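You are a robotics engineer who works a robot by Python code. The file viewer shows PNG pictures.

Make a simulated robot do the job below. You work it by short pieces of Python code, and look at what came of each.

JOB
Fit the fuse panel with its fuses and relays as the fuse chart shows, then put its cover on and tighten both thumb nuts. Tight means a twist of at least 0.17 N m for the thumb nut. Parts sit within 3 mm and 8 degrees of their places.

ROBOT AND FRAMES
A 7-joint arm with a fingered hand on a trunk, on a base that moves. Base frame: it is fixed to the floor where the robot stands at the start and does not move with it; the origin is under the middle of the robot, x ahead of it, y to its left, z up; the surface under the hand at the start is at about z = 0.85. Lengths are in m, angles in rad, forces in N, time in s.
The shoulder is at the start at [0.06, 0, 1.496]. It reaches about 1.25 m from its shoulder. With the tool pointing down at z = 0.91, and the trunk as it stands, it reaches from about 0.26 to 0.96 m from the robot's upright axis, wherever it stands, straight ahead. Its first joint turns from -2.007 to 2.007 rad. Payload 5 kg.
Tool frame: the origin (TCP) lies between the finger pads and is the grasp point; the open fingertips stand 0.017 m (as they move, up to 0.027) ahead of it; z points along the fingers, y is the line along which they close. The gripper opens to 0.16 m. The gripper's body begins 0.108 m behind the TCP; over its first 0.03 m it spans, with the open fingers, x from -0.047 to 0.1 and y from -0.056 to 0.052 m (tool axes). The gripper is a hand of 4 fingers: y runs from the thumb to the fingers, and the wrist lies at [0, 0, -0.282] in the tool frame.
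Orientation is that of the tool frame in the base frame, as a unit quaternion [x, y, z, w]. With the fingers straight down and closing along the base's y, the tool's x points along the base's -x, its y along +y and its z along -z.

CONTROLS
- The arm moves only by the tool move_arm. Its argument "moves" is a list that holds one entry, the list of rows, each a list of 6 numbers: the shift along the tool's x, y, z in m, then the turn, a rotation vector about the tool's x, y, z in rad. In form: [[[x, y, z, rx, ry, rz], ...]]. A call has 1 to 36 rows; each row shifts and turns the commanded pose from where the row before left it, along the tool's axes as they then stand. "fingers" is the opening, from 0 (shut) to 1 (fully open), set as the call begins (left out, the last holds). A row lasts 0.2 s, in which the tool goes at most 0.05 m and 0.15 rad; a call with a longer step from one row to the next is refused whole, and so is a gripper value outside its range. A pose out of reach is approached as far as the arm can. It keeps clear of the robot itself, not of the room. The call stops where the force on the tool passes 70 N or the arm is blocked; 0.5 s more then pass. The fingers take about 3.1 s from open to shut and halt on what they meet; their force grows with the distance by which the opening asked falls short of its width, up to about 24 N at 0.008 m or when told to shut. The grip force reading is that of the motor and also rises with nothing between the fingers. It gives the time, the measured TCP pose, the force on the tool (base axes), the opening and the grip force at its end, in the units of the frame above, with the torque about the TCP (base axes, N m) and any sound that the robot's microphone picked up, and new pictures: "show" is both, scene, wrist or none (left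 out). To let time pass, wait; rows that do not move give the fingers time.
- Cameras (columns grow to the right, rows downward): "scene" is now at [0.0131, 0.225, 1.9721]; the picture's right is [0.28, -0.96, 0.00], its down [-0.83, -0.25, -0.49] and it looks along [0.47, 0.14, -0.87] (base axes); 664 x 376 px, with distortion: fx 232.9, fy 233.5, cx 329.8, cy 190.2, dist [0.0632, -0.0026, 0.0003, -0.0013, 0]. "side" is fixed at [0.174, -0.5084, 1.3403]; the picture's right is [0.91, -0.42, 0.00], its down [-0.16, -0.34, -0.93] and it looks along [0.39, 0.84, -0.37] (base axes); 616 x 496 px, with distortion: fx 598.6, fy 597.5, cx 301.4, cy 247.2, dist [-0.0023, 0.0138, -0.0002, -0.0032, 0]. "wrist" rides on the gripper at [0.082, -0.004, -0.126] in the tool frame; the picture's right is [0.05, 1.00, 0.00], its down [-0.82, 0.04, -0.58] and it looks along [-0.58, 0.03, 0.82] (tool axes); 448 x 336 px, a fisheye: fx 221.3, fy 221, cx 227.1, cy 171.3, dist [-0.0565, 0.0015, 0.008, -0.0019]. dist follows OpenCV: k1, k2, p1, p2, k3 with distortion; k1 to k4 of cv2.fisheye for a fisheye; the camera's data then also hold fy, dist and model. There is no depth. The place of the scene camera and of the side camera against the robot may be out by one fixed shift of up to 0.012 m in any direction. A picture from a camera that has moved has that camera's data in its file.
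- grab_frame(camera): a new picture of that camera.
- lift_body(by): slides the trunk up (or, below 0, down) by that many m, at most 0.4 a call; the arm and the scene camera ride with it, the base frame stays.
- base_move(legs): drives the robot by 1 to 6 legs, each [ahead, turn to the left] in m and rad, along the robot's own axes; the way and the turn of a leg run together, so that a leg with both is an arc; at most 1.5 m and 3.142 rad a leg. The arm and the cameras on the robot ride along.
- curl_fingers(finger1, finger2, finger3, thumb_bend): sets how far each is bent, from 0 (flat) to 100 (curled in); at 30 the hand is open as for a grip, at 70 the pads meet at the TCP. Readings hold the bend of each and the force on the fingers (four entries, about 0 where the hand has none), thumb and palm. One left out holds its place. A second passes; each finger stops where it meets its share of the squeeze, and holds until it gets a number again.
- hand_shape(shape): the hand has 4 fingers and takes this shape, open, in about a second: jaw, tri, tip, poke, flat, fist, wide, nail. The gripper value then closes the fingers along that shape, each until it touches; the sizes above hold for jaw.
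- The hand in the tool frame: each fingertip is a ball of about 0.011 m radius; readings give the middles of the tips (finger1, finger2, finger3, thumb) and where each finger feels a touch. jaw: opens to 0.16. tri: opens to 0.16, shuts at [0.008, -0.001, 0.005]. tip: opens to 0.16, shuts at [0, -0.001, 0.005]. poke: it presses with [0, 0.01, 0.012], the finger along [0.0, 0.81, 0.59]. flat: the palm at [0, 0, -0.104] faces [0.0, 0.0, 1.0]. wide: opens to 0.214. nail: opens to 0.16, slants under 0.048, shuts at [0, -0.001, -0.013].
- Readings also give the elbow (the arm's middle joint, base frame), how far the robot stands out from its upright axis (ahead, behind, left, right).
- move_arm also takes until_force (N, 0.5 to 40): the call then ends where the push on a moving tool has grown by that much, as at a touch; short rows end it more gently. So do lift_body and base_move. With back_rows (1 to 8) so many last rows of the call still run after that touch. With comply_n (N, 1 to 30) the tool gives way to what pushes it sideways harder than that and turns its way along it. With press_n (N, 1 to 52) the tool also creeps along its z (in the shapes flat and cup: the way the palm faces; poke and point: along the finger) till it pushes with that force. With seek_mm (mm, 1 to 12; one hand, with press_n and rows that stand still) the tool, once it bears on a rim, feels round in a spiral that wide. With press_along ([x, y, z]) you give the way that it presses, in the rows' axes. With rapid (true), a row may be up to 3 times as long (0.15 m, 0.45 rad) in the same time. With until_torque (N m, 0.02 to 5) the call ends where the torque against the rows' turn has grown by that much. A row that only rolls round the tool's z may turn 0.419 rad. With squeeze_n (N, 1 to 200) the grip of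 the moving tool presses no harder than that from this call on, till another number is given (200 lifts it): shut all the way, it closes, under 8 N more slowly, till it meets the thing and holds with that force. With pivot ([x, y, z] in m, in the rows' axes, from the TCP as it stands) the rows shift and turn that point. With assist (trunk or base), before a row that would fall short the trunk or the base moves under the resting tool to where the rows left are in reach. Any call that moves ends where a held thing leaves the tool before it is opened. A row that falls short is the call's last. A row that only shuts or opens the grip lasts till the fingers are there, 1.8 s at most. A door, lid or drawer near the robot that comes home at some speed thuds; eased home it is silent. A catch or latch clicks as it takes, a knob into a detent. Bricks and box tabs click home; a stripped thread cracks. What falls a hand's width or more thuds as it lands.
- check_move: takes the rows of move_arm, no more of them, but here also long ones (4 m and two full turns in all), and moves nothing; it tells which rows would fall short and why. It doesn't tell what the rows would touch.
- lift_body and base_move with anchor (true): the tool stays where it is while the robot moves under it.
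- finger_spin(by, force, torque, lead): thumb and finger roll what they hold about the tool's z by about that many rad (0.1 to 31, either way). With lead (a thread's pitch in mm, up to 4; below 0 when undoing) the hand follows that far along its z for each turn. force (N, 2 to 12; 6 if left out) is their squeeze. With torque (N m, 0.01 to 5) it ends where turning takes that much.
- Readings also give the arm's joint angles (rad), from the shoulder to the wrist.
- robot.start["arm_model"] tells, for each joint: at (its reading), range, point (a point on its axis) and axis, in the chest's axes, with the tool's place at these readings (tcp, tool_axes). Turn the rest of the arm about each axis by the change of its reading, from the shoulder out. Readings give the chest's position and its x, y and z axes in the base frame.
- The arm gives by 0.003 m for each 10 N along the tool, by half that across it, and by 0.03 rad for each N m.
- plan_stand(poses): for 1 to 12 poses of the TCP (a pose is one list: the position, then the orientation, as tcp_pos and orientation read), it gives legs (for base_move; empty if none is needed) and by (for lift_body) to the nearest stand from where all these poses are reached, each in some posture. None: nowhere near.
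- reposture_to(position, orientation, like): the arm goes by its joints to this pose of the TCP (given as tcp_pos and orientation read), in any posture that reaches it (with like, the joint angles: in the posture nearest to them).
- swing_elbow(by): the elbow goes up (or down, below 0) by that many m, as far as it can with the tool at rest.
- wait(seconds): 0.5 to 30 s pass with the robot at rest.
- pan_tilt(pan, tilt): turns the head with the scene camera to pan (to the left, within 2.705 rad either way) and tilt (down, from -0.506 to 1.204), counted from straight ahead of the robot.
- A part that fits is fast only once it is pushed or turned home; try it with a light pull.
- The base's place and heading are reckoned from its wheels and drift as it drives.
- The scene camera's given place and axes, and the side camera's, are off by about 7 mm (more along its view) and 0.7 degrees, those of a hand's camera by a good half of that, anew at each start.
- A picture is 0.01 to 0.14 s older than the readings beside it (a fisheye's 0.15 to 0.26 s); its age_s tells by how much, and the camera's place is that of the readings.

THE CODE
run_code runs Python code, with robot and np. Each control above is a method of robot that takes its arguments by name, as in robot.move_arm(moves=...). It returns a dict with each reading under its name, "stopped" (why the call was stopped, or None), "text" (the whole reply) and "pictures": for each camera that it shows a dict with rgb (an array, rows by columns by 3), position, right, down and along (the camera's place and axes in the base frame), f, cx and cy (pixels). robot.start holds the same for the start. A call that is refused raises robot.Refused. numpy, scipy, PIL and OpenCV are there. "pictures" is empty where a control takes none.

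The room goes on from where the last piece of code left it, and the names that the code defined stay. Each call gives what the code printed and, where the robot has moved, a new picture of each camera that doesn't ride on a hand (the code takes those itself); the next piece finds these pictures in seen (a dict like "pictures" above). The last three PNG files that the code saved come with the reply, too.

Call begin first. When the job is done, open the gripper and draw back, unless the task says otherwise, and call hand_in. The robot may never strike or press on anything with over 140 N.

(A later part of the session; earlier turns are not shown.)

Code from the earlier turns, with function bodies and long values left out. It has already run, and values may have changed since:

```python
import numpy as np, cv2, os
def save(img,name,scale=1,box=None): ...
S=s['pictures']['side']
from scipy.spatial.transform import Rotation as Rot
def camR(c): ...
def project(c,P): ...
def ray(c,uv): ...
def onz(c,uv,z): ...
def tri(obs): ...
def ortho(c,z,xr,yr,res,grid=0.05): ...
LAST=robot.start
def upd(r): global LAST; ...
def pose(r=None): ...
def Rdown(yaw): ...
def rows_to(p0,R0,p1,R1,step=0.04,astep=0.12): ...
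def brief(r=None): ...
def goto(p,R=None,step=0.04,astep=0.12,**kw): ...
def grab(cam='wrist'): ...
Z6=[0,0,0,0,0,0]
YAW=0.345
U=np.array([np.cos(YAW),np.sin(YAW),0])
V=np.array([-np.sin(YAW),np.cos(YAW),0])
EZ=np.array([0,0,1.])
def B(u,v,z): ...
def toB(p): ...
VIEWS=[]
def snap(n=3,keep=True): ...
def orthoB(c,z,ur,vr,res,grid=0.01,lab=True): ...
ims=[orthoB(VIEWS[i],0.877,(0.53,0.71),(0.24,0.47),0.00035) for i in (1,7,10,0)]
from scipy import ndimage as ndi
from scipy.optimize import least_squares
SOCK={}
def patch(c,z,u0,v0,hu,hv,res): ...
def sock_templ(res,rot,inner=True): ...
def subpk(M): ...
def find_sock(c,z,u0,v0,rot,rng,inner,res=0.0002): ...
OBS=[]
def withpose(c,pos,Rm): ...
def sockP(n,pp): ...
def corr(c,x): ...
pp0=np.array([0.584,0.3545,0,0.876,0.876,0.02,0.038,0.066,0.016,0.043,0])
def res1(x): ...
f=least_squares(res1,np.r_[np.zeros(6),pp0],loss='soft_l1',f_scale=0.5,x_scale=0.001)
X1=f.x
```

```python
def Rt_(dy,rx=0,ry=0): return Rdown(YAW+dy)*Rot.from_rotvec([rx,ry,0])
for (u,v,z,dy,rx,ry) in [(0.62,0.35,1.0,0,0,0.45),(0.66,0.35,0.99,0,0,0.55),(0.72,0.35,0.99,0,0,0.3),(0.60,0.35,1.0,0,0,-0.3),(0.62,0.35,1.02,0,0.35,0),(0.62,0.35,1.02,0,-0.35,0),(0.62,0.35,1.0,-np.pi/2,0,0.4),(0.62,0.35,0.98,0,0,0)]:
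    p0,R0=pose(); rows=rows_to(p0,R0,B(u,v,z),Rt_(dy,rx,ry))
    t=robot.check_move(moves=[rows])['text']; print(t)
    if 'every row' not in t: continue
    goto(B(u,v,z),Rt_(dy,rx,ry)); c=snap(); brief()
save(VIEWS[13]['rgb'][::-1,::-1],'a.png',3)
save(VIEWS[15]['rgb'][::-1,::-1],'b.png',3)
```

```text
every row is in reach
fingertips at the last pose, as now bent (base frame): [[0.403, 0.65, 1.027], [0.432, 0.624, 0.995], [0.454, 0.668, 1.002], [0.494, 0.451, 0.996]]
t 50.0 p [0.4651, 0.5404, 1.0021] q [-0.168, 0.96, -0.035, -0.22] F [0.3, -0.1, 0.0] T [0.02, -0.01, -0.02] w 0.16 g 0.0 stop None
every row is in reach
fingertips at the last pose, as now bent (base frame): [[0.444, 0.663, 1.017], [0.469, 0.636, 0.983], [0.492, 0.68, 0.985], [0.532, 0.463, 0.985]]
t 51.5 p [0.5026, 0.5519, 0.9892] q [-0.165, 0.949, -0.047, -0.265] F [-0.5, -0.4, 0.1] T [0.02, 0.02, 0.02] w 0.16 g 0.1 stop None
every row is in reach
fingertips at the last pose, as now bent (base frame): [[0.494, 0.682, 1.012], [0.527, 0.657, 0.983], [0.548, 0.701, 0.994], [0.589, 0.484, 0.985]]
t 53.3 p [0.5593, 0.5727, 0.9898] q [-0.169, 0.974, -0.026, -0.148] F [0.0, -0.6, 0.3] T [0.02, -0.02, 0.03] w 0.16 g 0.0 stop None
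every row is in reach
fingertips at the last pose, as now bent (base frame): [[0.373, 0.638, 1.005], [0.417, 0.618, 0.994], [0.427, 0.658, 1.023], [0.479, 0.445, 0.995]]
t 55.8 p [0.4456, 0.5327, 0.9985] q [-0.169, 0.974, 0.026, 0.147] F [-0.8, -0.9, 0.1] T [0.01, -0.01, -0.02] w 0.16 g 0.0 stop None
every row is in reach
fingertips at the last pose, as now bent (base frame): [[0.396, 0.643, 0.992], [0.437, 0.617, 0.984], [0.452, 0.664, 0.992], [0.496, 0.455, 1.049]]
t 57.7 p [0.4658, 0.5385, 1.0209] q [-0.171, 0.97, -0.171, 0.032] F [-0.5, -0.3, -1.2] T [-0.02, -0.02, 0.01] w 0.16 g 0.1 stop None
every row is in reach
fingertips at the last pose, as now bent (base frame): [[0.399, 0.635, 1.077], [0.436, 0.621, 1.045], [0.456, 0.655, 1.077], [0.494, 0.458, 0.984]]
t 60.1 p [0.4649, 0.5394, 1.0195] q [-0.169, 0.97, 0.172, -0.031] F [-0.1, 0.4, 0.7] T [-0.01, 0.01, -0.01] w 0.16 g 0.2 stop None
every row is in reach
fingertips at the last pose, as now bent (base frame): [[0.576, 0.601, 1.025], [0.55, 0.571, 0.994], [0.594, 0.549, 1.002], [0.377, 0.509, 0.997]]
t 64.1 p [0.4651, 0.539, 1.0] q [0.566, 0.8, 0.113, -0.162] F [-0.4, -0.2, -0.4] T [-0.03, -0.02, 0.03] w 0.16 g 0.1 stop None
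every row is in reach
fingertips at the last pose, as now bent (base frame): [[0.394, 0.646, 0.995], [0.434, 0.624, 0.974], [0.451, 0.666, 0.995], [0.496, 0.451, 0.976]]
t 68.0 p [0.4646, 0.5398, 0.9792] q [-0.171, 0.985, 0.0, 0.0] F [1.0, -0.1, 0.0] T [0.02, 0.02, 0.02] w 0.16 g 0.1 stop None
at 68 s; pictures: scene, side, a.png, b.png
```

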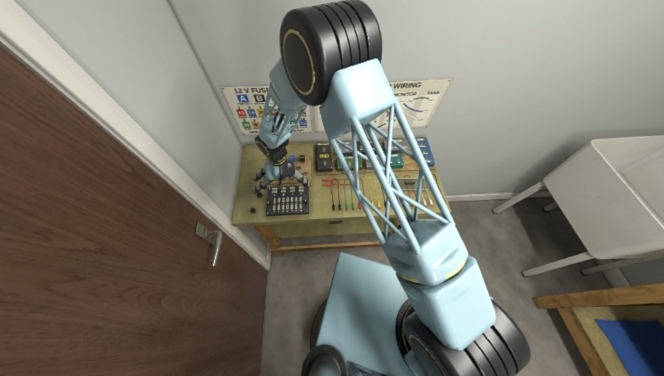

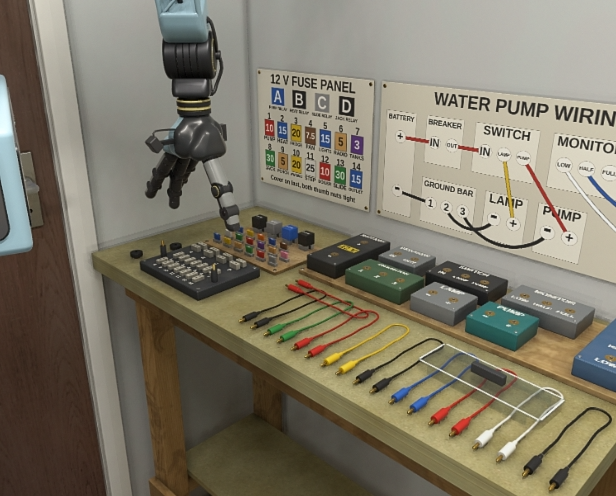

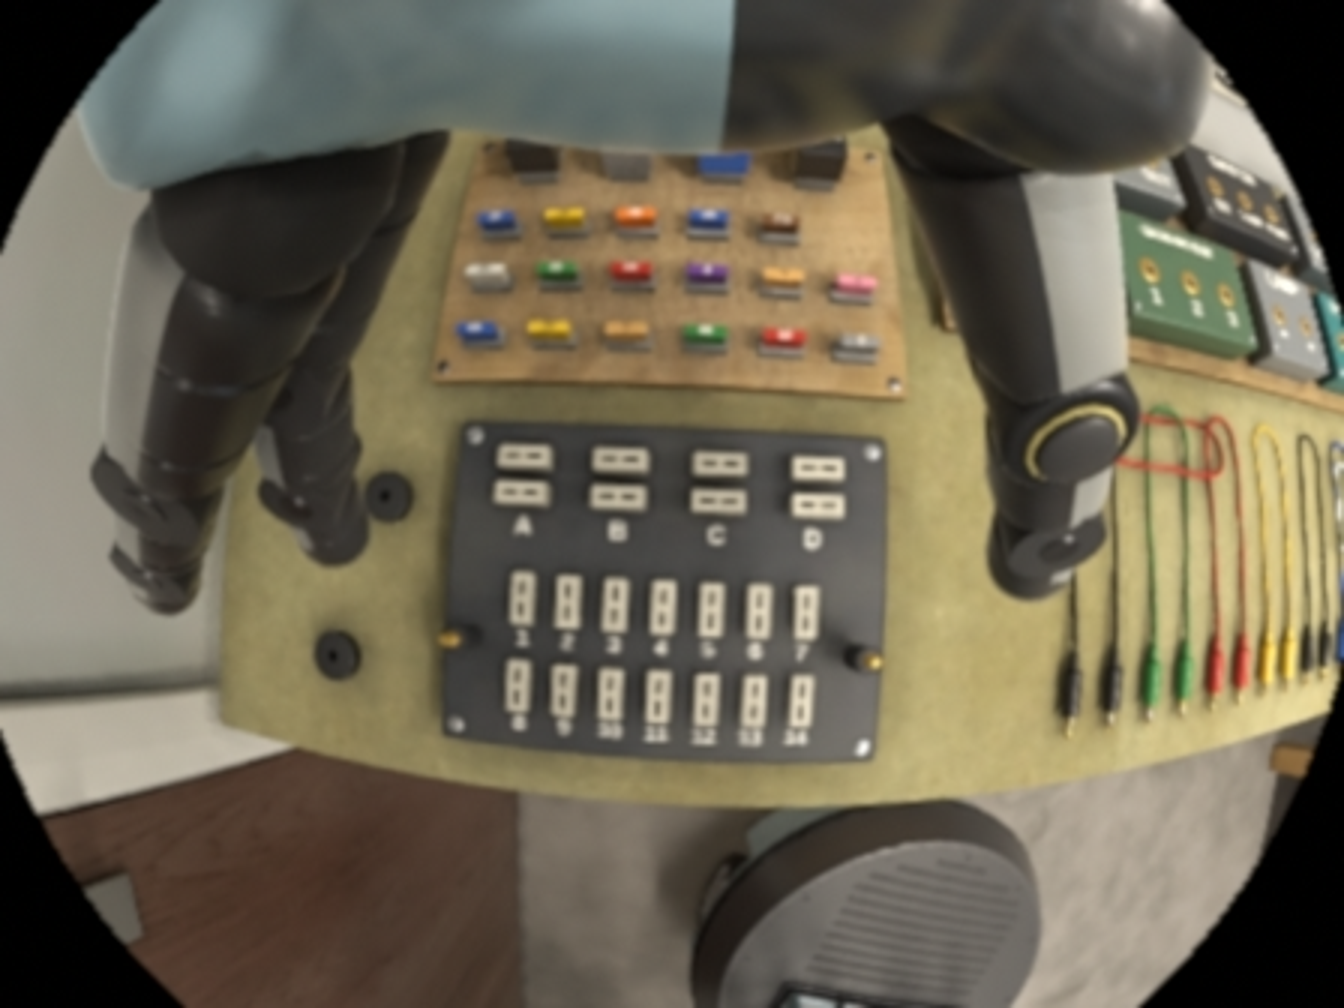

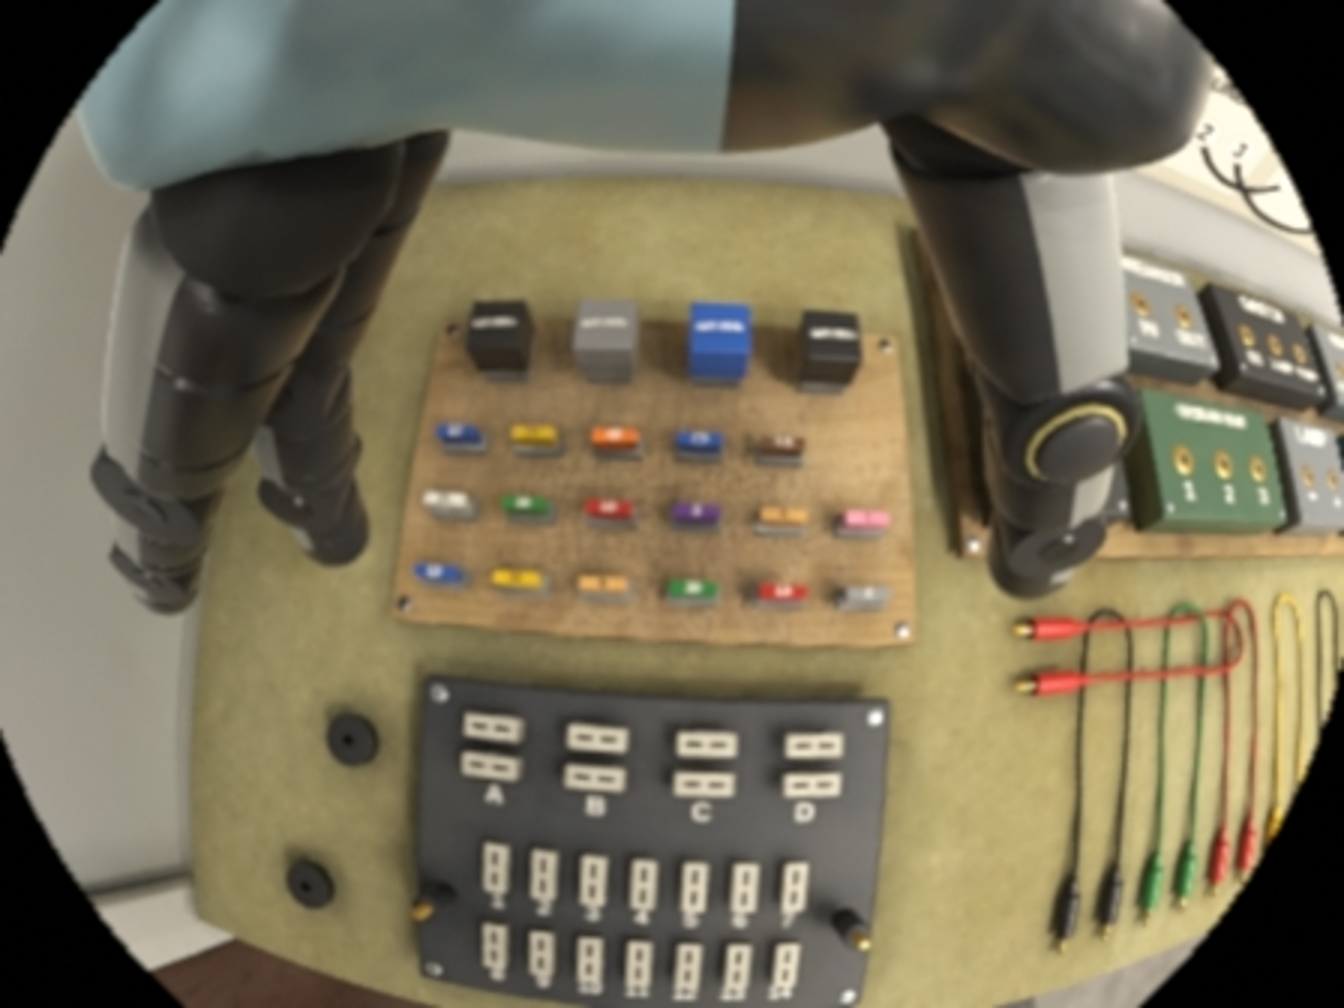

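```python
def detect_socks(c,pp,names=None,coarse=0.004,thr=0.8):
    names=names or list(SOCK)
    o=np.zeros(2)
    if coarse:
        offs=[]
        for n in names:
            P=toB(sockP(n,pp)); f=find_sock(c,P[2],P[0],P[1],SOCK[n][2],coarse,False)
            if f and f[2]>0.75: offs.append((f[0]-P[0],f[1]-P[1]))
        if offs: o=np.median(offs,0)
    out=[]
    for n in names:
        P=toB(sockP(n,pp)); f=find_sock(c,P[2],P[0]+o[0],P[1]+o[1],SOCK[n][2],0.0015,True)
        if f and f[2]>thr: out.append((n,project(c,B(f[0],f[1],P[2])),f[2]))
    return out
def perturb(c,y):
    return withpose(c,c['position']+y[:3],(Rot.from_rotvec(y[3:6])*Rot.from_matrix(camR(c).T)).as_matrix().T)
OBS=[]
for k,c in enumerate(VIEWS):
    d=detect_socks(corr(c,X1[:6]),X1[6:],coarse=0.008); OBS+=[(k,)+x for x in d]; print(k,len(d),end='; ')
NV=len(VIEWS)
byv={k:[(n,uv) for kk,n,uv,_ in OBS if kk==k] for k in range(NV)}
def res2(x):
    out=[x[:3]/0.005,x[3:6]/0.01]
    PP={n:sockP(n,x[6:17]) for n in SOCK}
    for k in range(NV):
        y=x[17+6*k:23+6*k]; out+=[y[:3]/0.0005,y[3:]/0.002]
        if byv[k]:
            d=perturb(corr(VIEWS[k],x[:6]),y)
            out.append(((project(d,np.array([PP[n] for n,_ in byv[k]]))-np.array([uv for _,uv in byv[k]]))/0.12).ravel())
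    return np.concatenate(out)
f=least_squares(res2,np.r_[np.zeros(6),pp0,np.zeros(6*NV)],loss='soft_l1',f_scale=2.5,x_scale=0.001)
print(); print((f.x[:17]*1000).round(2), np.sqrt(np.mean(f.fun**2)))
print((np.sqrt(np.diag(np.linalg.inv(f.jac.T@f.jac)))[:17]*1000).round(2))
print((f.x[17:].reshape(-1,6)*1000).round(1))
X2=f.x
```

```text
0 20; 1 22; 2 16; 3 8; 4 0; 5 19; 6 22; 7 22; 8 20; 9 22; 10 22; 11 20; 12 18; 13 22; 14 22; 15 22; 16 17; 17 22; 18 21; 19 22; 20 22; 
[  2.65   3.89  -1.69  -3.18   7.63   3.4  585.1  356.95  -7.26 878.61 882.54  19.97  37.93  63.93  15.99  41.95  -0.01] 0.499201291013914
[0.27 0.44 0.74 0.85 1.32 1.87 0.26 0.24 2.16 0.76 0.75 0.05 0.09 0.15 0.05 0.1  0.02]
[[-0.  -0.2  0.1 -0.1 -0.4  0.2]
 [-0.1 -0.2 -0.8 -0.7  0.8  0.3]
 [-0.7  0.3 -0.3  1.1  1.7 -0.4]
 [-0.  -0.3  0.6 -1.4  0.3 -1. ]
 [-0.  -0.  -0.  -0.  -0.   0. ]
 [ 0.3 -0.3  0.5  0.1  2.1  0.7]
 [ 0.3  0.   0.6  1.3 -0.2 -0.3]
 [-0.   0.7  0.7  0.4 -1.2 -0.3]
 [ 0.1 -0.3 -0.1 -0.6 -1.1 -0.4]
 [-0.  -0.3  0.  -0.7  0.   0.7]
 [ 0.4 -0.  -0.4  0.1 -0.   1.7]
 [ 0.1 -0.2 -1.   0.2 -1.2 -0.6]
 [-0.8  0.4 -1.1  2.4 -0.6 -0.7]
 [ 0.1  0.3 -0.4  1.8 -0.7 -1.1]
 [ 0.1  0.2  0.8  0.5 -0.2  0.2]
 [ 0.8  0.2  0.3 -0.4 -1.2  0. ]
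 [ 0.6  0.1  0.2  0.9 -2.   0.2]
 [-0.4 -0.2  0.3  0.3  1.6 -0.5]
 [-0.2 -0.3  0.6  0.8 -0.6 -0.3]
 [-0.4  0.3 -0.7  2.3  2.3 -0.1]
 [ 0.  -0.  -0.3  1.1  0.1  0.9]]
at 68 s; pictures: none, as the robot has not moved
```

```python
HE=X2[:6].copy()
CV=[perturb(corr(VIEWS[k],HE),X2[17+6*k:23+6*k]) for k in range(NV)]
Pc=B(X2[6],X2[7],0)
YAW=YAW+X2[8]
U=np.array([np.cos(YAW),np.sin(YAW),0]);V=np.array([-np.sin(YAW),np.cos(YAW),0])
pc=toB(Pc); print(YAW,pc)
PP=np.array([pc[0],pc[1],0,X2[9],X2[10],0.02,0.038,0.064,0.016,0.042,0])
ims=[orthoB(CV[i],0.876,(0.68,0.86),(0.25,0.48),0.00035) for i in (3,4,5,12)]
save(np.vstack([np.hstack(ims[:2]),np.hstack(ims[2:])]),'a.png')
save(CV[2]['rgb'][::-1,::-1],'b.png',8,(135,100,310,215))
```

```text
0.33774218064163397 [0.5825 0.3612 0.    ]
at 68 s; pictures: a.png, b.png
```

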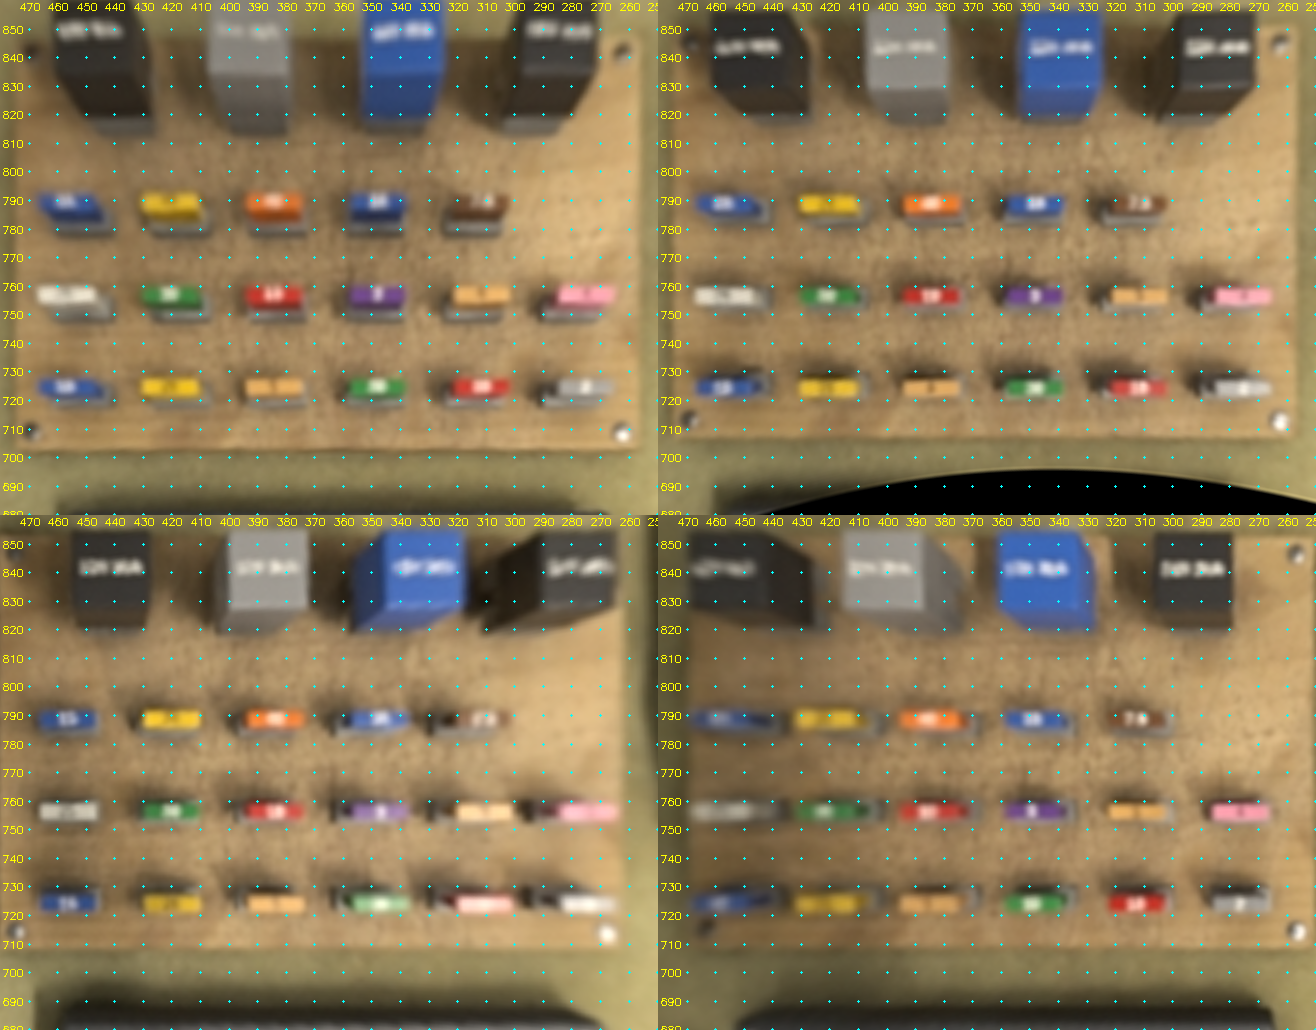

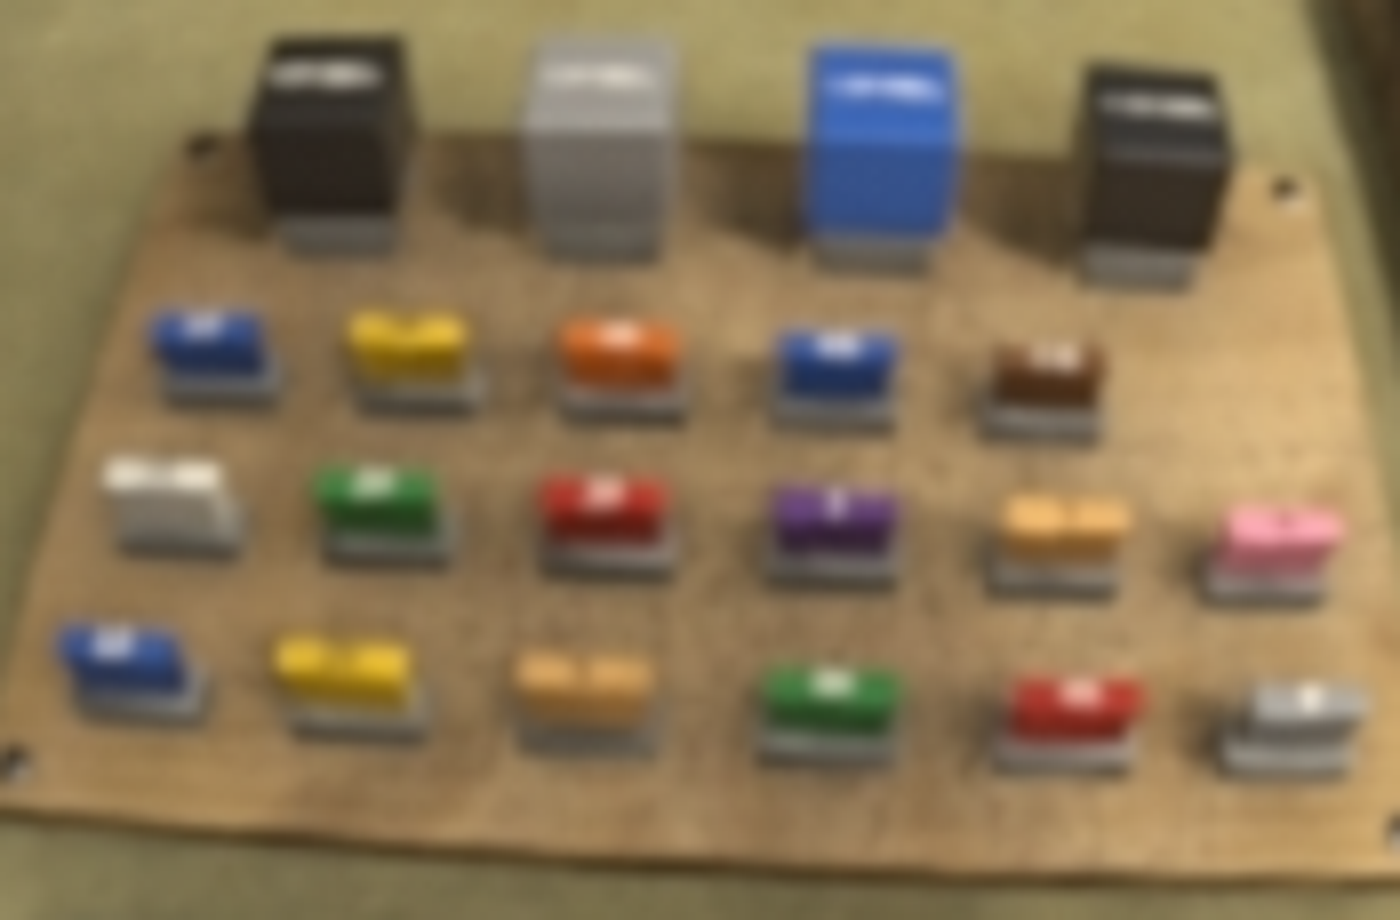

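```python
goto(B(0.62,0.35,1.12),Rdown(YAW))
Pside=np.array([0.46,-0.17,1.22])
d=Pside-S['position']; yw=np.arctan2(d[1],d[0]); print(yw,np.linalg.norm(d))
p0,R0=pose(); rows=rows_to(p0,R0,Pside,Rdown(yw))
print(robot.check_move(moves=[rows])['text'])
```

```text
0.8691225474225108 0.45911071649439855
every row is in reach
fingertips at the last pose, as now bent (base frame): [[0.343, -0.111, 1.237], [0.388, -0.11, 1.216], [0.382, -0.065, 1.237], [0.528, -0.23, 1.218]]
at 69 s; pictures: scene, side
```

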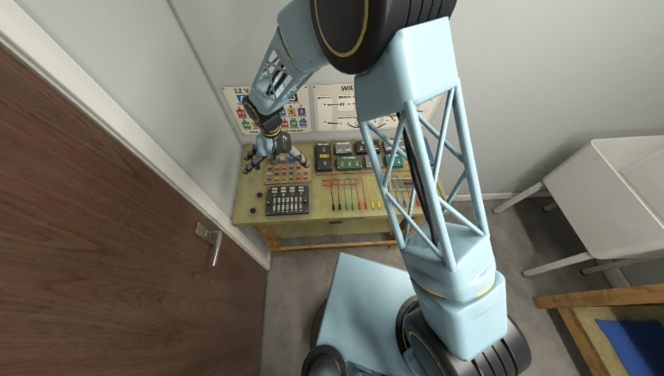

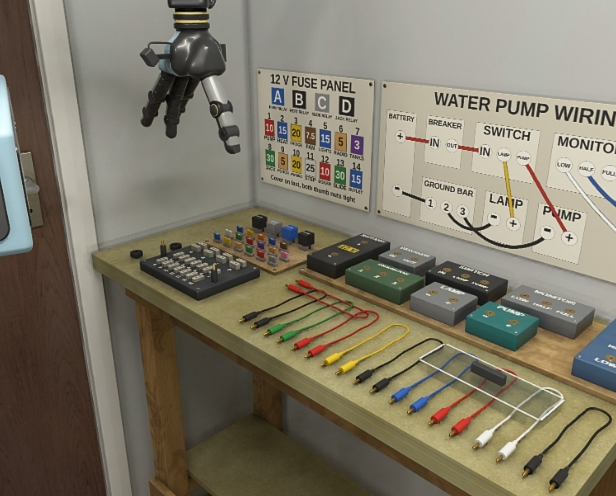

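```python
goto([0.52,0.1,1.2],Rdown(0.6))
Rs=Rdown(yw)*Rot.from_rotvec([0,-0.26,0])
print(Rs.as_matrix()[:,0], -d/np.linalg.norm(d))
if np.dot(Rs.as_matrix()[:,0],-d/np.linalg.norm(d))<0.99: Rs=Rdown(yw)*Rot.from_rotvec([0,0.26,0])
goto(Pside,Rs); brief()
def setgrip(wd,**kw):
    r=upd(robot.move_arm(moves=[[Z6]],fingers=float(np.clip(wd/0.16,0,1)),**kw))
    for _ in range(4):
        w0=r['gripper_width']; r=upd(robot.wait(seconds=0.5))
        if abs(r['gripper_width']-w0)<0.0008: break
    return r
def sidegrab(n=4):
    cs=[grab('side') for _ in range(n)]
    c=dict(cs[-1]); c['rgb']=np.mean([x['rgb'].astype(float) for x in cs],0).round().astype(np.uint8); return c
ims=[];ims2=[]
for sh in ['tip','nail']:
    upd(robot.hand_shape(shape=sh))
    for wd in (0.02,0.005):
        setgrip(wd); print(sh,LAST['gripper_width'],LAST['fingertips'],LAST['bend'])
        c=sidegrab(); uv=project(c,np.array(LAST['tcp_pos'])).astype(int)
        ims.append(c['rgb'][uv[1]-60:uv[1]+40,uv[0]-90:uv[0]+80]); ims2.append(snap(keep=False)['rgb'][120:220,150:300])
g=lambda im:(255*(im/255.)**0.6).astype(np.uint8)
save(g(np.vstack([np.hstack(ims[:2]),np.hstack(ims[2:])])),'a.png',4.5)
save(g(np.vstack([np.hstack(ims2[:2]),np.hstack(ims2[2:])])),'b.png',4.5)
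```

```text
[-0.6238 -0.7381 -0.2571] [-0.6229 -0.7371  0.262 ]
t 74.0 p [0.4584, -0.1688, 1.2215] q [-0.417, 0.899, -0.056, -0.12] F [-1.1, 0.9, -0.5] T [0.01, 0.01, 0.0] w 0.16 g 0.1 stop None
tip 0.02 [[0.0298, 0.1245, -0.0147], [-0.0006, 0.0201, 0.0057], [-0.0291, 0.1245, -0.0145], [-0.0005, -0.0228, 0.0043]] [0.0, 65.0, 0.0, 65.0]
tip 0.005 [[0.0295, 0.1211, -0.0127], [-0.0001, 0.0134, 0.0056], [-0.0302, 0.1215, -0.0123], [0.0003, -0.0147, 0.0044]] [3.0, 69.0, 3.0, 69.0]
nail 0.0196 [[0.0305, 0.1253, -0.0153], [0.0, 0.0197, -0.011], [-0.0296, 0.1252, -0.0151], [-0.0004, -0.0223, -0.0139]] [1.0, 71.0, 1.0, 56.0]
nail 0.0049 [[0.0298, 0.1243, -0.0148], [-0.0001, 0.0133, -0.012], [-0.0302, 0.1253, -0.015], [0.0006, -0.015, -0.0143]] [1.0, 73.0, 1.0, 60.0]
at 91 s; pictures: scene, side, a.png, b.png
```

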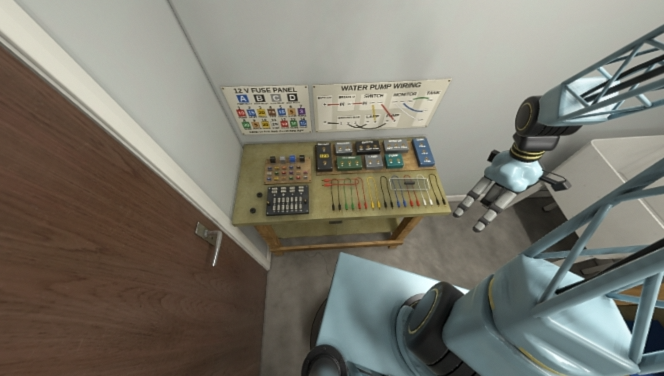

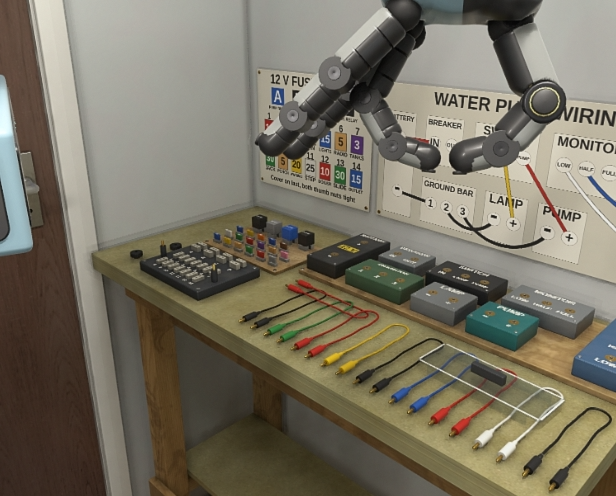

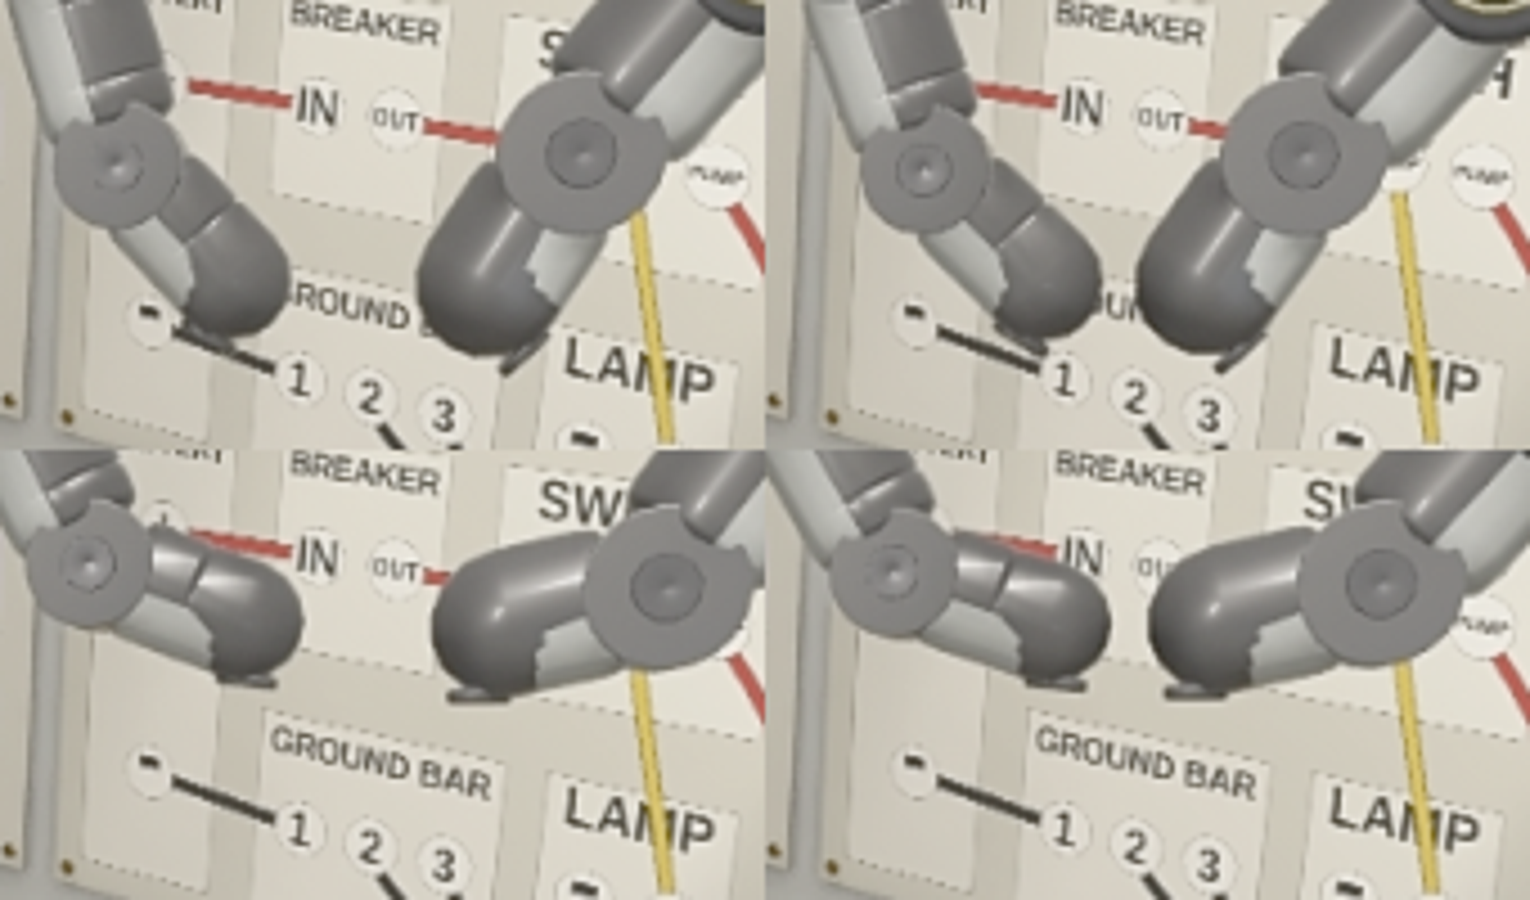

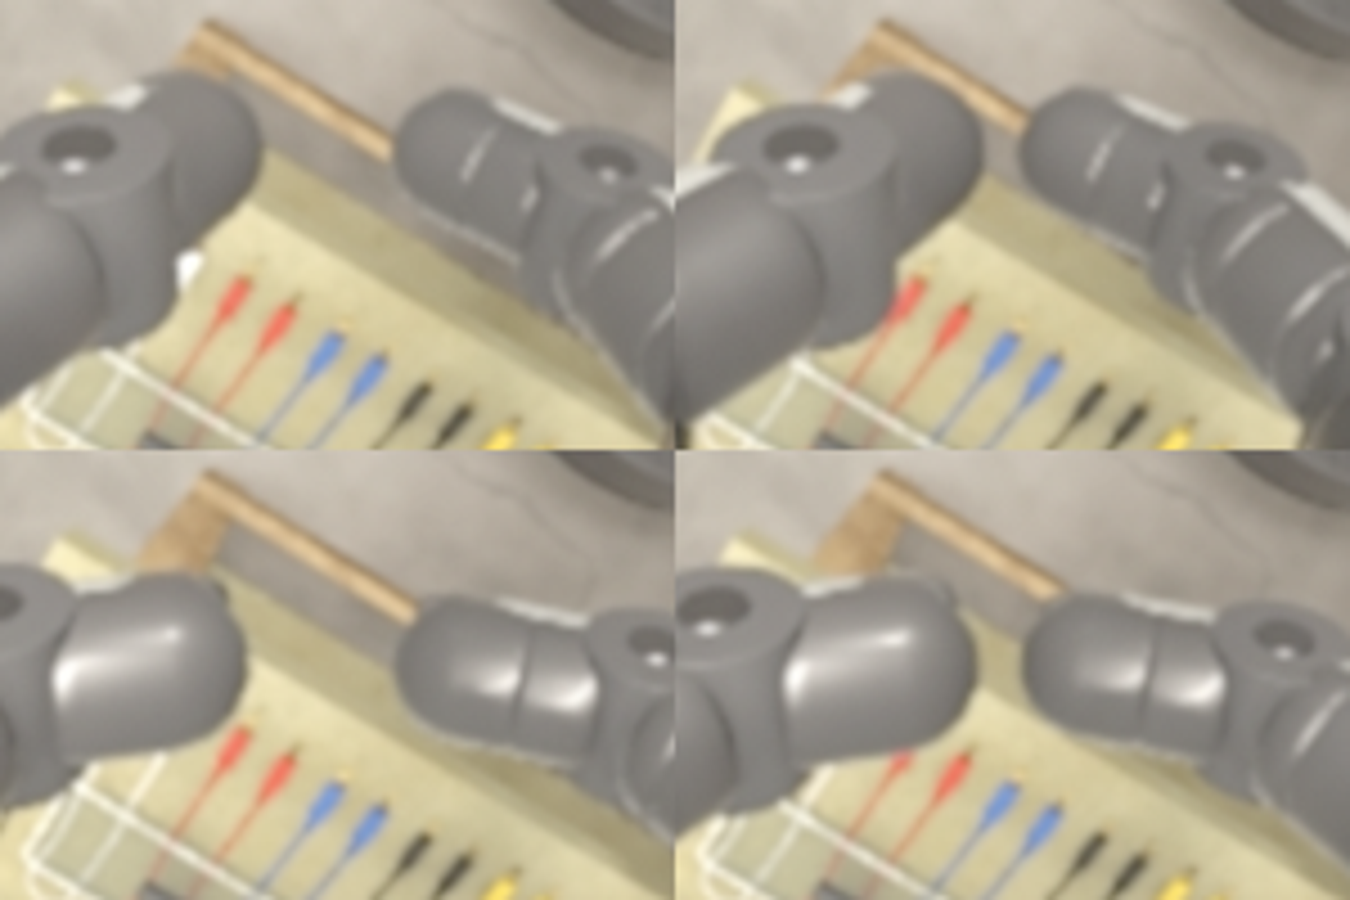

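```python
def side_pose(dist,az,pit,extra=0):
    dd=np.array([np.cos(az)*np.cos(pit),np.sin(az)*np.cos(pit),-np.sin(pit)])
    return S['position']+dist*dd, Rdown(az)*Rot.from_rotvec([0,pit+extra,0])
def try_goto(p,R,**kw):
    p0,R0=pose(); rows=rows_to(p0,R0,np.array(p),R)
    t=robot.check_move(moves=[rows[:36]])['text']
    if 'every row' not in t: print(t); return None
    return goto(p,R,**kw)
setgrip(0.0125)
p,R=side_pose(0.33,0.83,0.17); print(p)
try_goto(p,R); upd(robot.wait(seconds=0.7)); brief(); print(LAST['fingertips'])
cS1=sidegrab(); cW1=snap(keep=False); uv=project(cS1,np.array(LAST['tcp_pos'])).astype(int); print(uv)
save(g(cS1['rgb']),'a.png',6,(max(uv[0]-120,0),max(uv[1]-80,0),min(uv[0]+110,616),uv[1]+40))
p,R=side_pose(0.36,0.83,0.17,-0.9)
if try_goto(p,R):
    upd(robot.wait(seconds=0.7)); brief()
    cS2=sidegrab(); uv=project(cS2,np.array(LAST['tcp_pos'])).astype(int)
    save(g(cS2['rgb']),'b.png',6,(max(uv[0]-120,0),max(uv[1]-70,0),min(uv[0]+110,616),uv[1]+50))
```

```text
[ 0.3935 -0.2684  1.2845]
t 94.3 p [0.3894, -0.2672, 1.2854] q [-0.401, 0.912, -0.035, -0.076] F [0.4, 0.9, -0.2] T [0.02, -0.01, 0.02] w 0.0108 g 0.0 stop None
[[0.0298, 0.1243, -0.0148], [-0.0007, 0.017, -0.012], [-0.0302, 0.1253, -0.015], [-0.0003, -0.0184, -0.0138]]
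[480 121]
would fall short: row 4, 5, 6, 7, 8 (row 4: joint 1, 7 at its end (1 is at the shoulder); short by 0.003 m and 0.087 rad; another posture of the arm reaches the last pose; with assist the robot looks for a place from which the rows are in reach)
fingertips at the last pose, as now bent (base frame): [[0.301, -0.187, 1.269], [0.397, -0.242, 1.287], [0.332, -0.154, 1.309], [0.423, -0.268, 1.288]]
at 95 s; pictures: scene, side, a.png
```

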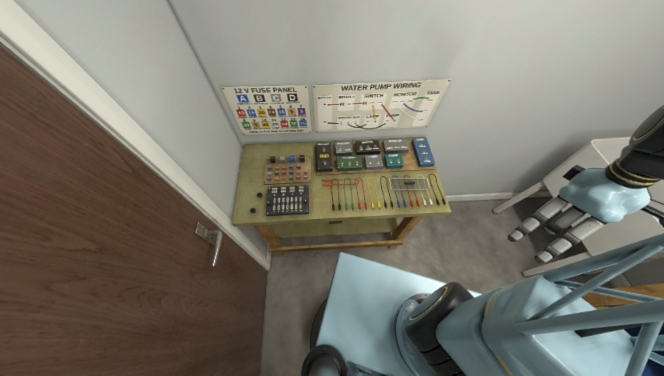

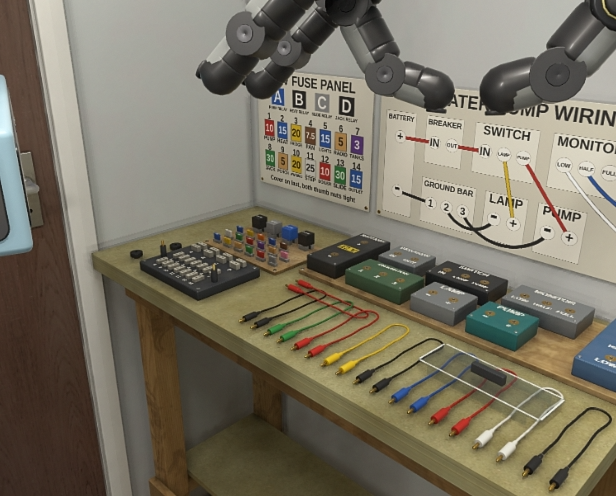

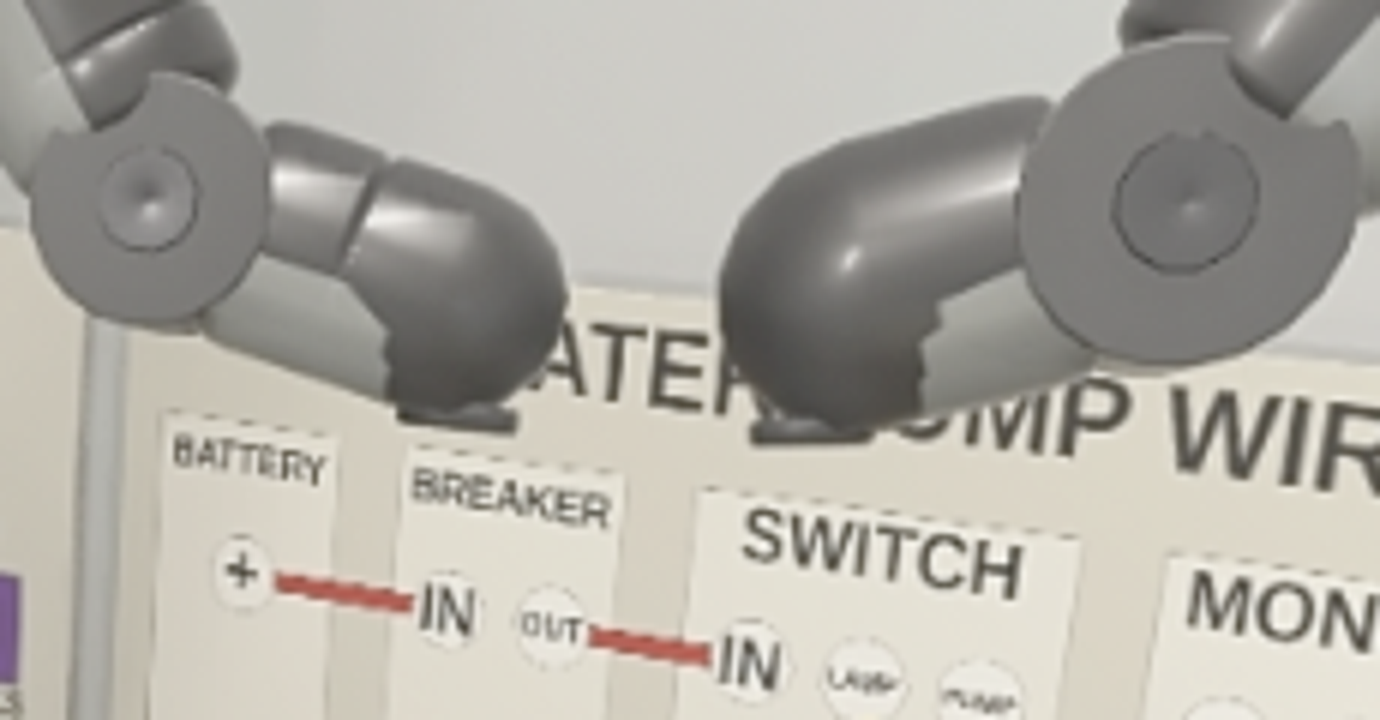

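```python
p,R=side_pose(0.50,0.87,0.22,0)
try_goto(p,R)
ok=None
for ex in (-0.9,-0.7,-0.5):
    p,R=side_pose(0.50,0.87,0.22,ex)
    ok=try_goto(p,R)
    if ok: break
upd(robot.wait(seconds=0.7)); brief(); print(ex,LAST['joint angles'])
cS2=sidegrab(); uv=project(cS2,np.array(LAST['tcp_pos'])).astype(int)
save((255*(cS2['rgb']/255.)**0.45).astype(np.uint8),'b.png',9,(max(uv[0]-80,0),max(uv[1]-45,0),min(uv[0]+70,616),uv[1]+35))
```

```text
t 100.7 p [0.4894, -0.1363, 1.2304] q [-0.398, 0.853, 0.145, 0.304] F [0.1, 0.1, 0.0] T [0.01, 0.01, -0.04] w 0.0108 g 0.0 stop None
-0.9 [1.799, 0.721, 1.307, 2.417, -0.014, 0.426, -3.03]
at 101 s; pictures: scene, side, b.png
```

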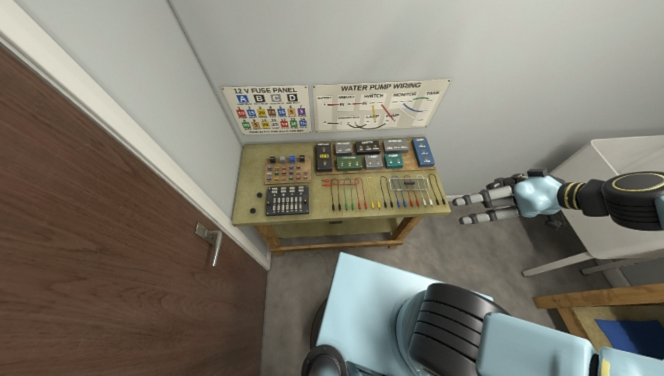

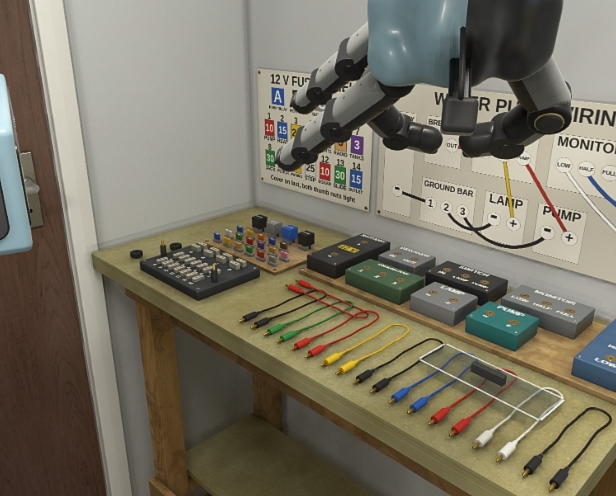

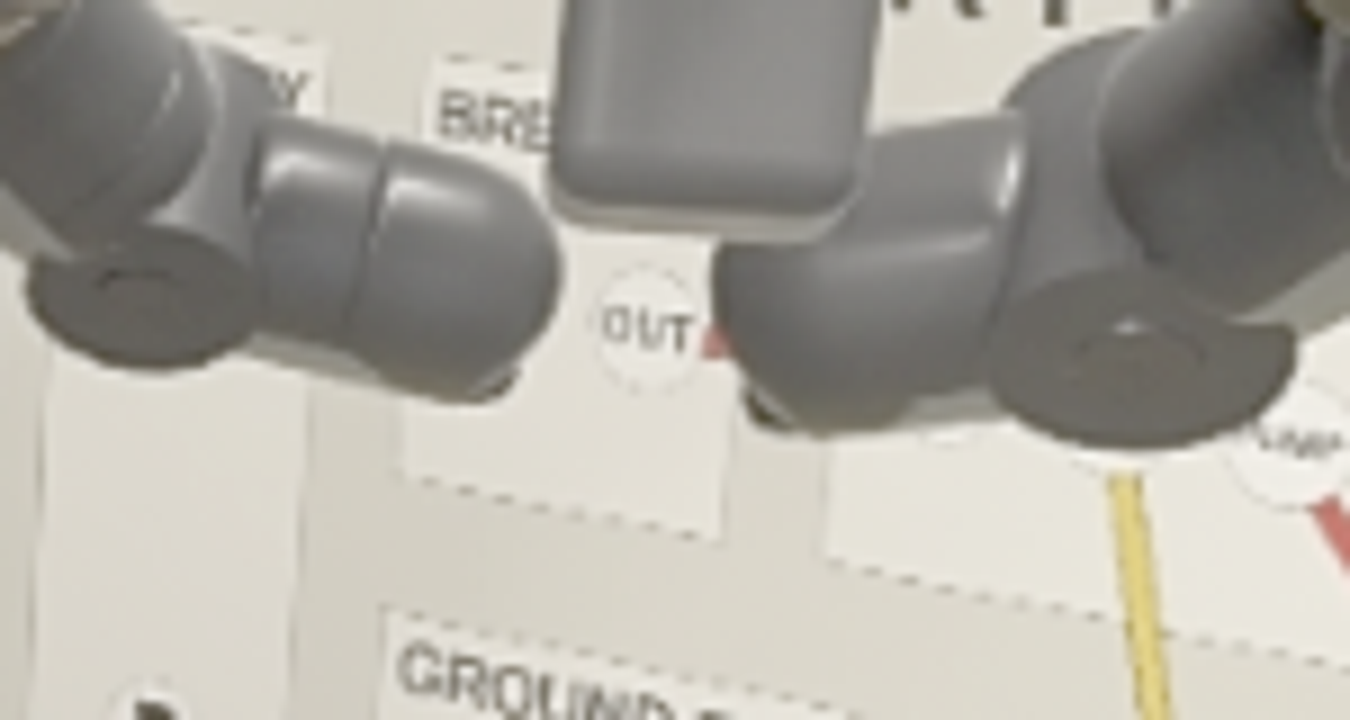

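```python
print(LAST['elbow'])
p,R=side_pose(0.50,0.87,0.22,0)
try_goto(p,R); print(LAST['joint angles'],LAST['elbow'])
ok=None
for ex in (0.9,0.7,0.5):
    p,R=side_pose(0.45,0.87,0.22,ex)
    ok=try_goto(p,R)
    if ok: break
upd(robot.wait(seconds=0.7)); brief(); print(ex,LAST['joint angles'],LAST['elbow'])
cS2=sidegrab(); uv=project(cS2,np.array(LAST['tcp_pos'])).astype(int)
save((255*(cS2['rgb']/255.)**0.45).astype(np.uint8),'b.png',9,(max(uv[0]-80,0),max(uv[1]-45,0),min(uv[0]+70,616),uv[1]+35))
```

```text
[0.0234, -0.3378, 1.7415]
[1.035, 0.398, 0.979, 2.25, -0.656, 0.913, -2.037] [0.2, -0.1655, 1.8257]
t 105.6 p [0.4561, -0.1713, 1.2433] q [-0.357, 0.768, -0.224, -0.482] F [-0.9, -0.2, 0.4] T [0.01, -0.02, -0.02] w 0.0108 g 0.0 stop None
0.9 [0.482, 0.714, 0.642, 2.084, -0.916, 1.709, -1.66] [0.3866, -0.1428, 1.73]
at 106 s; pictures: scene, side, b.png
```

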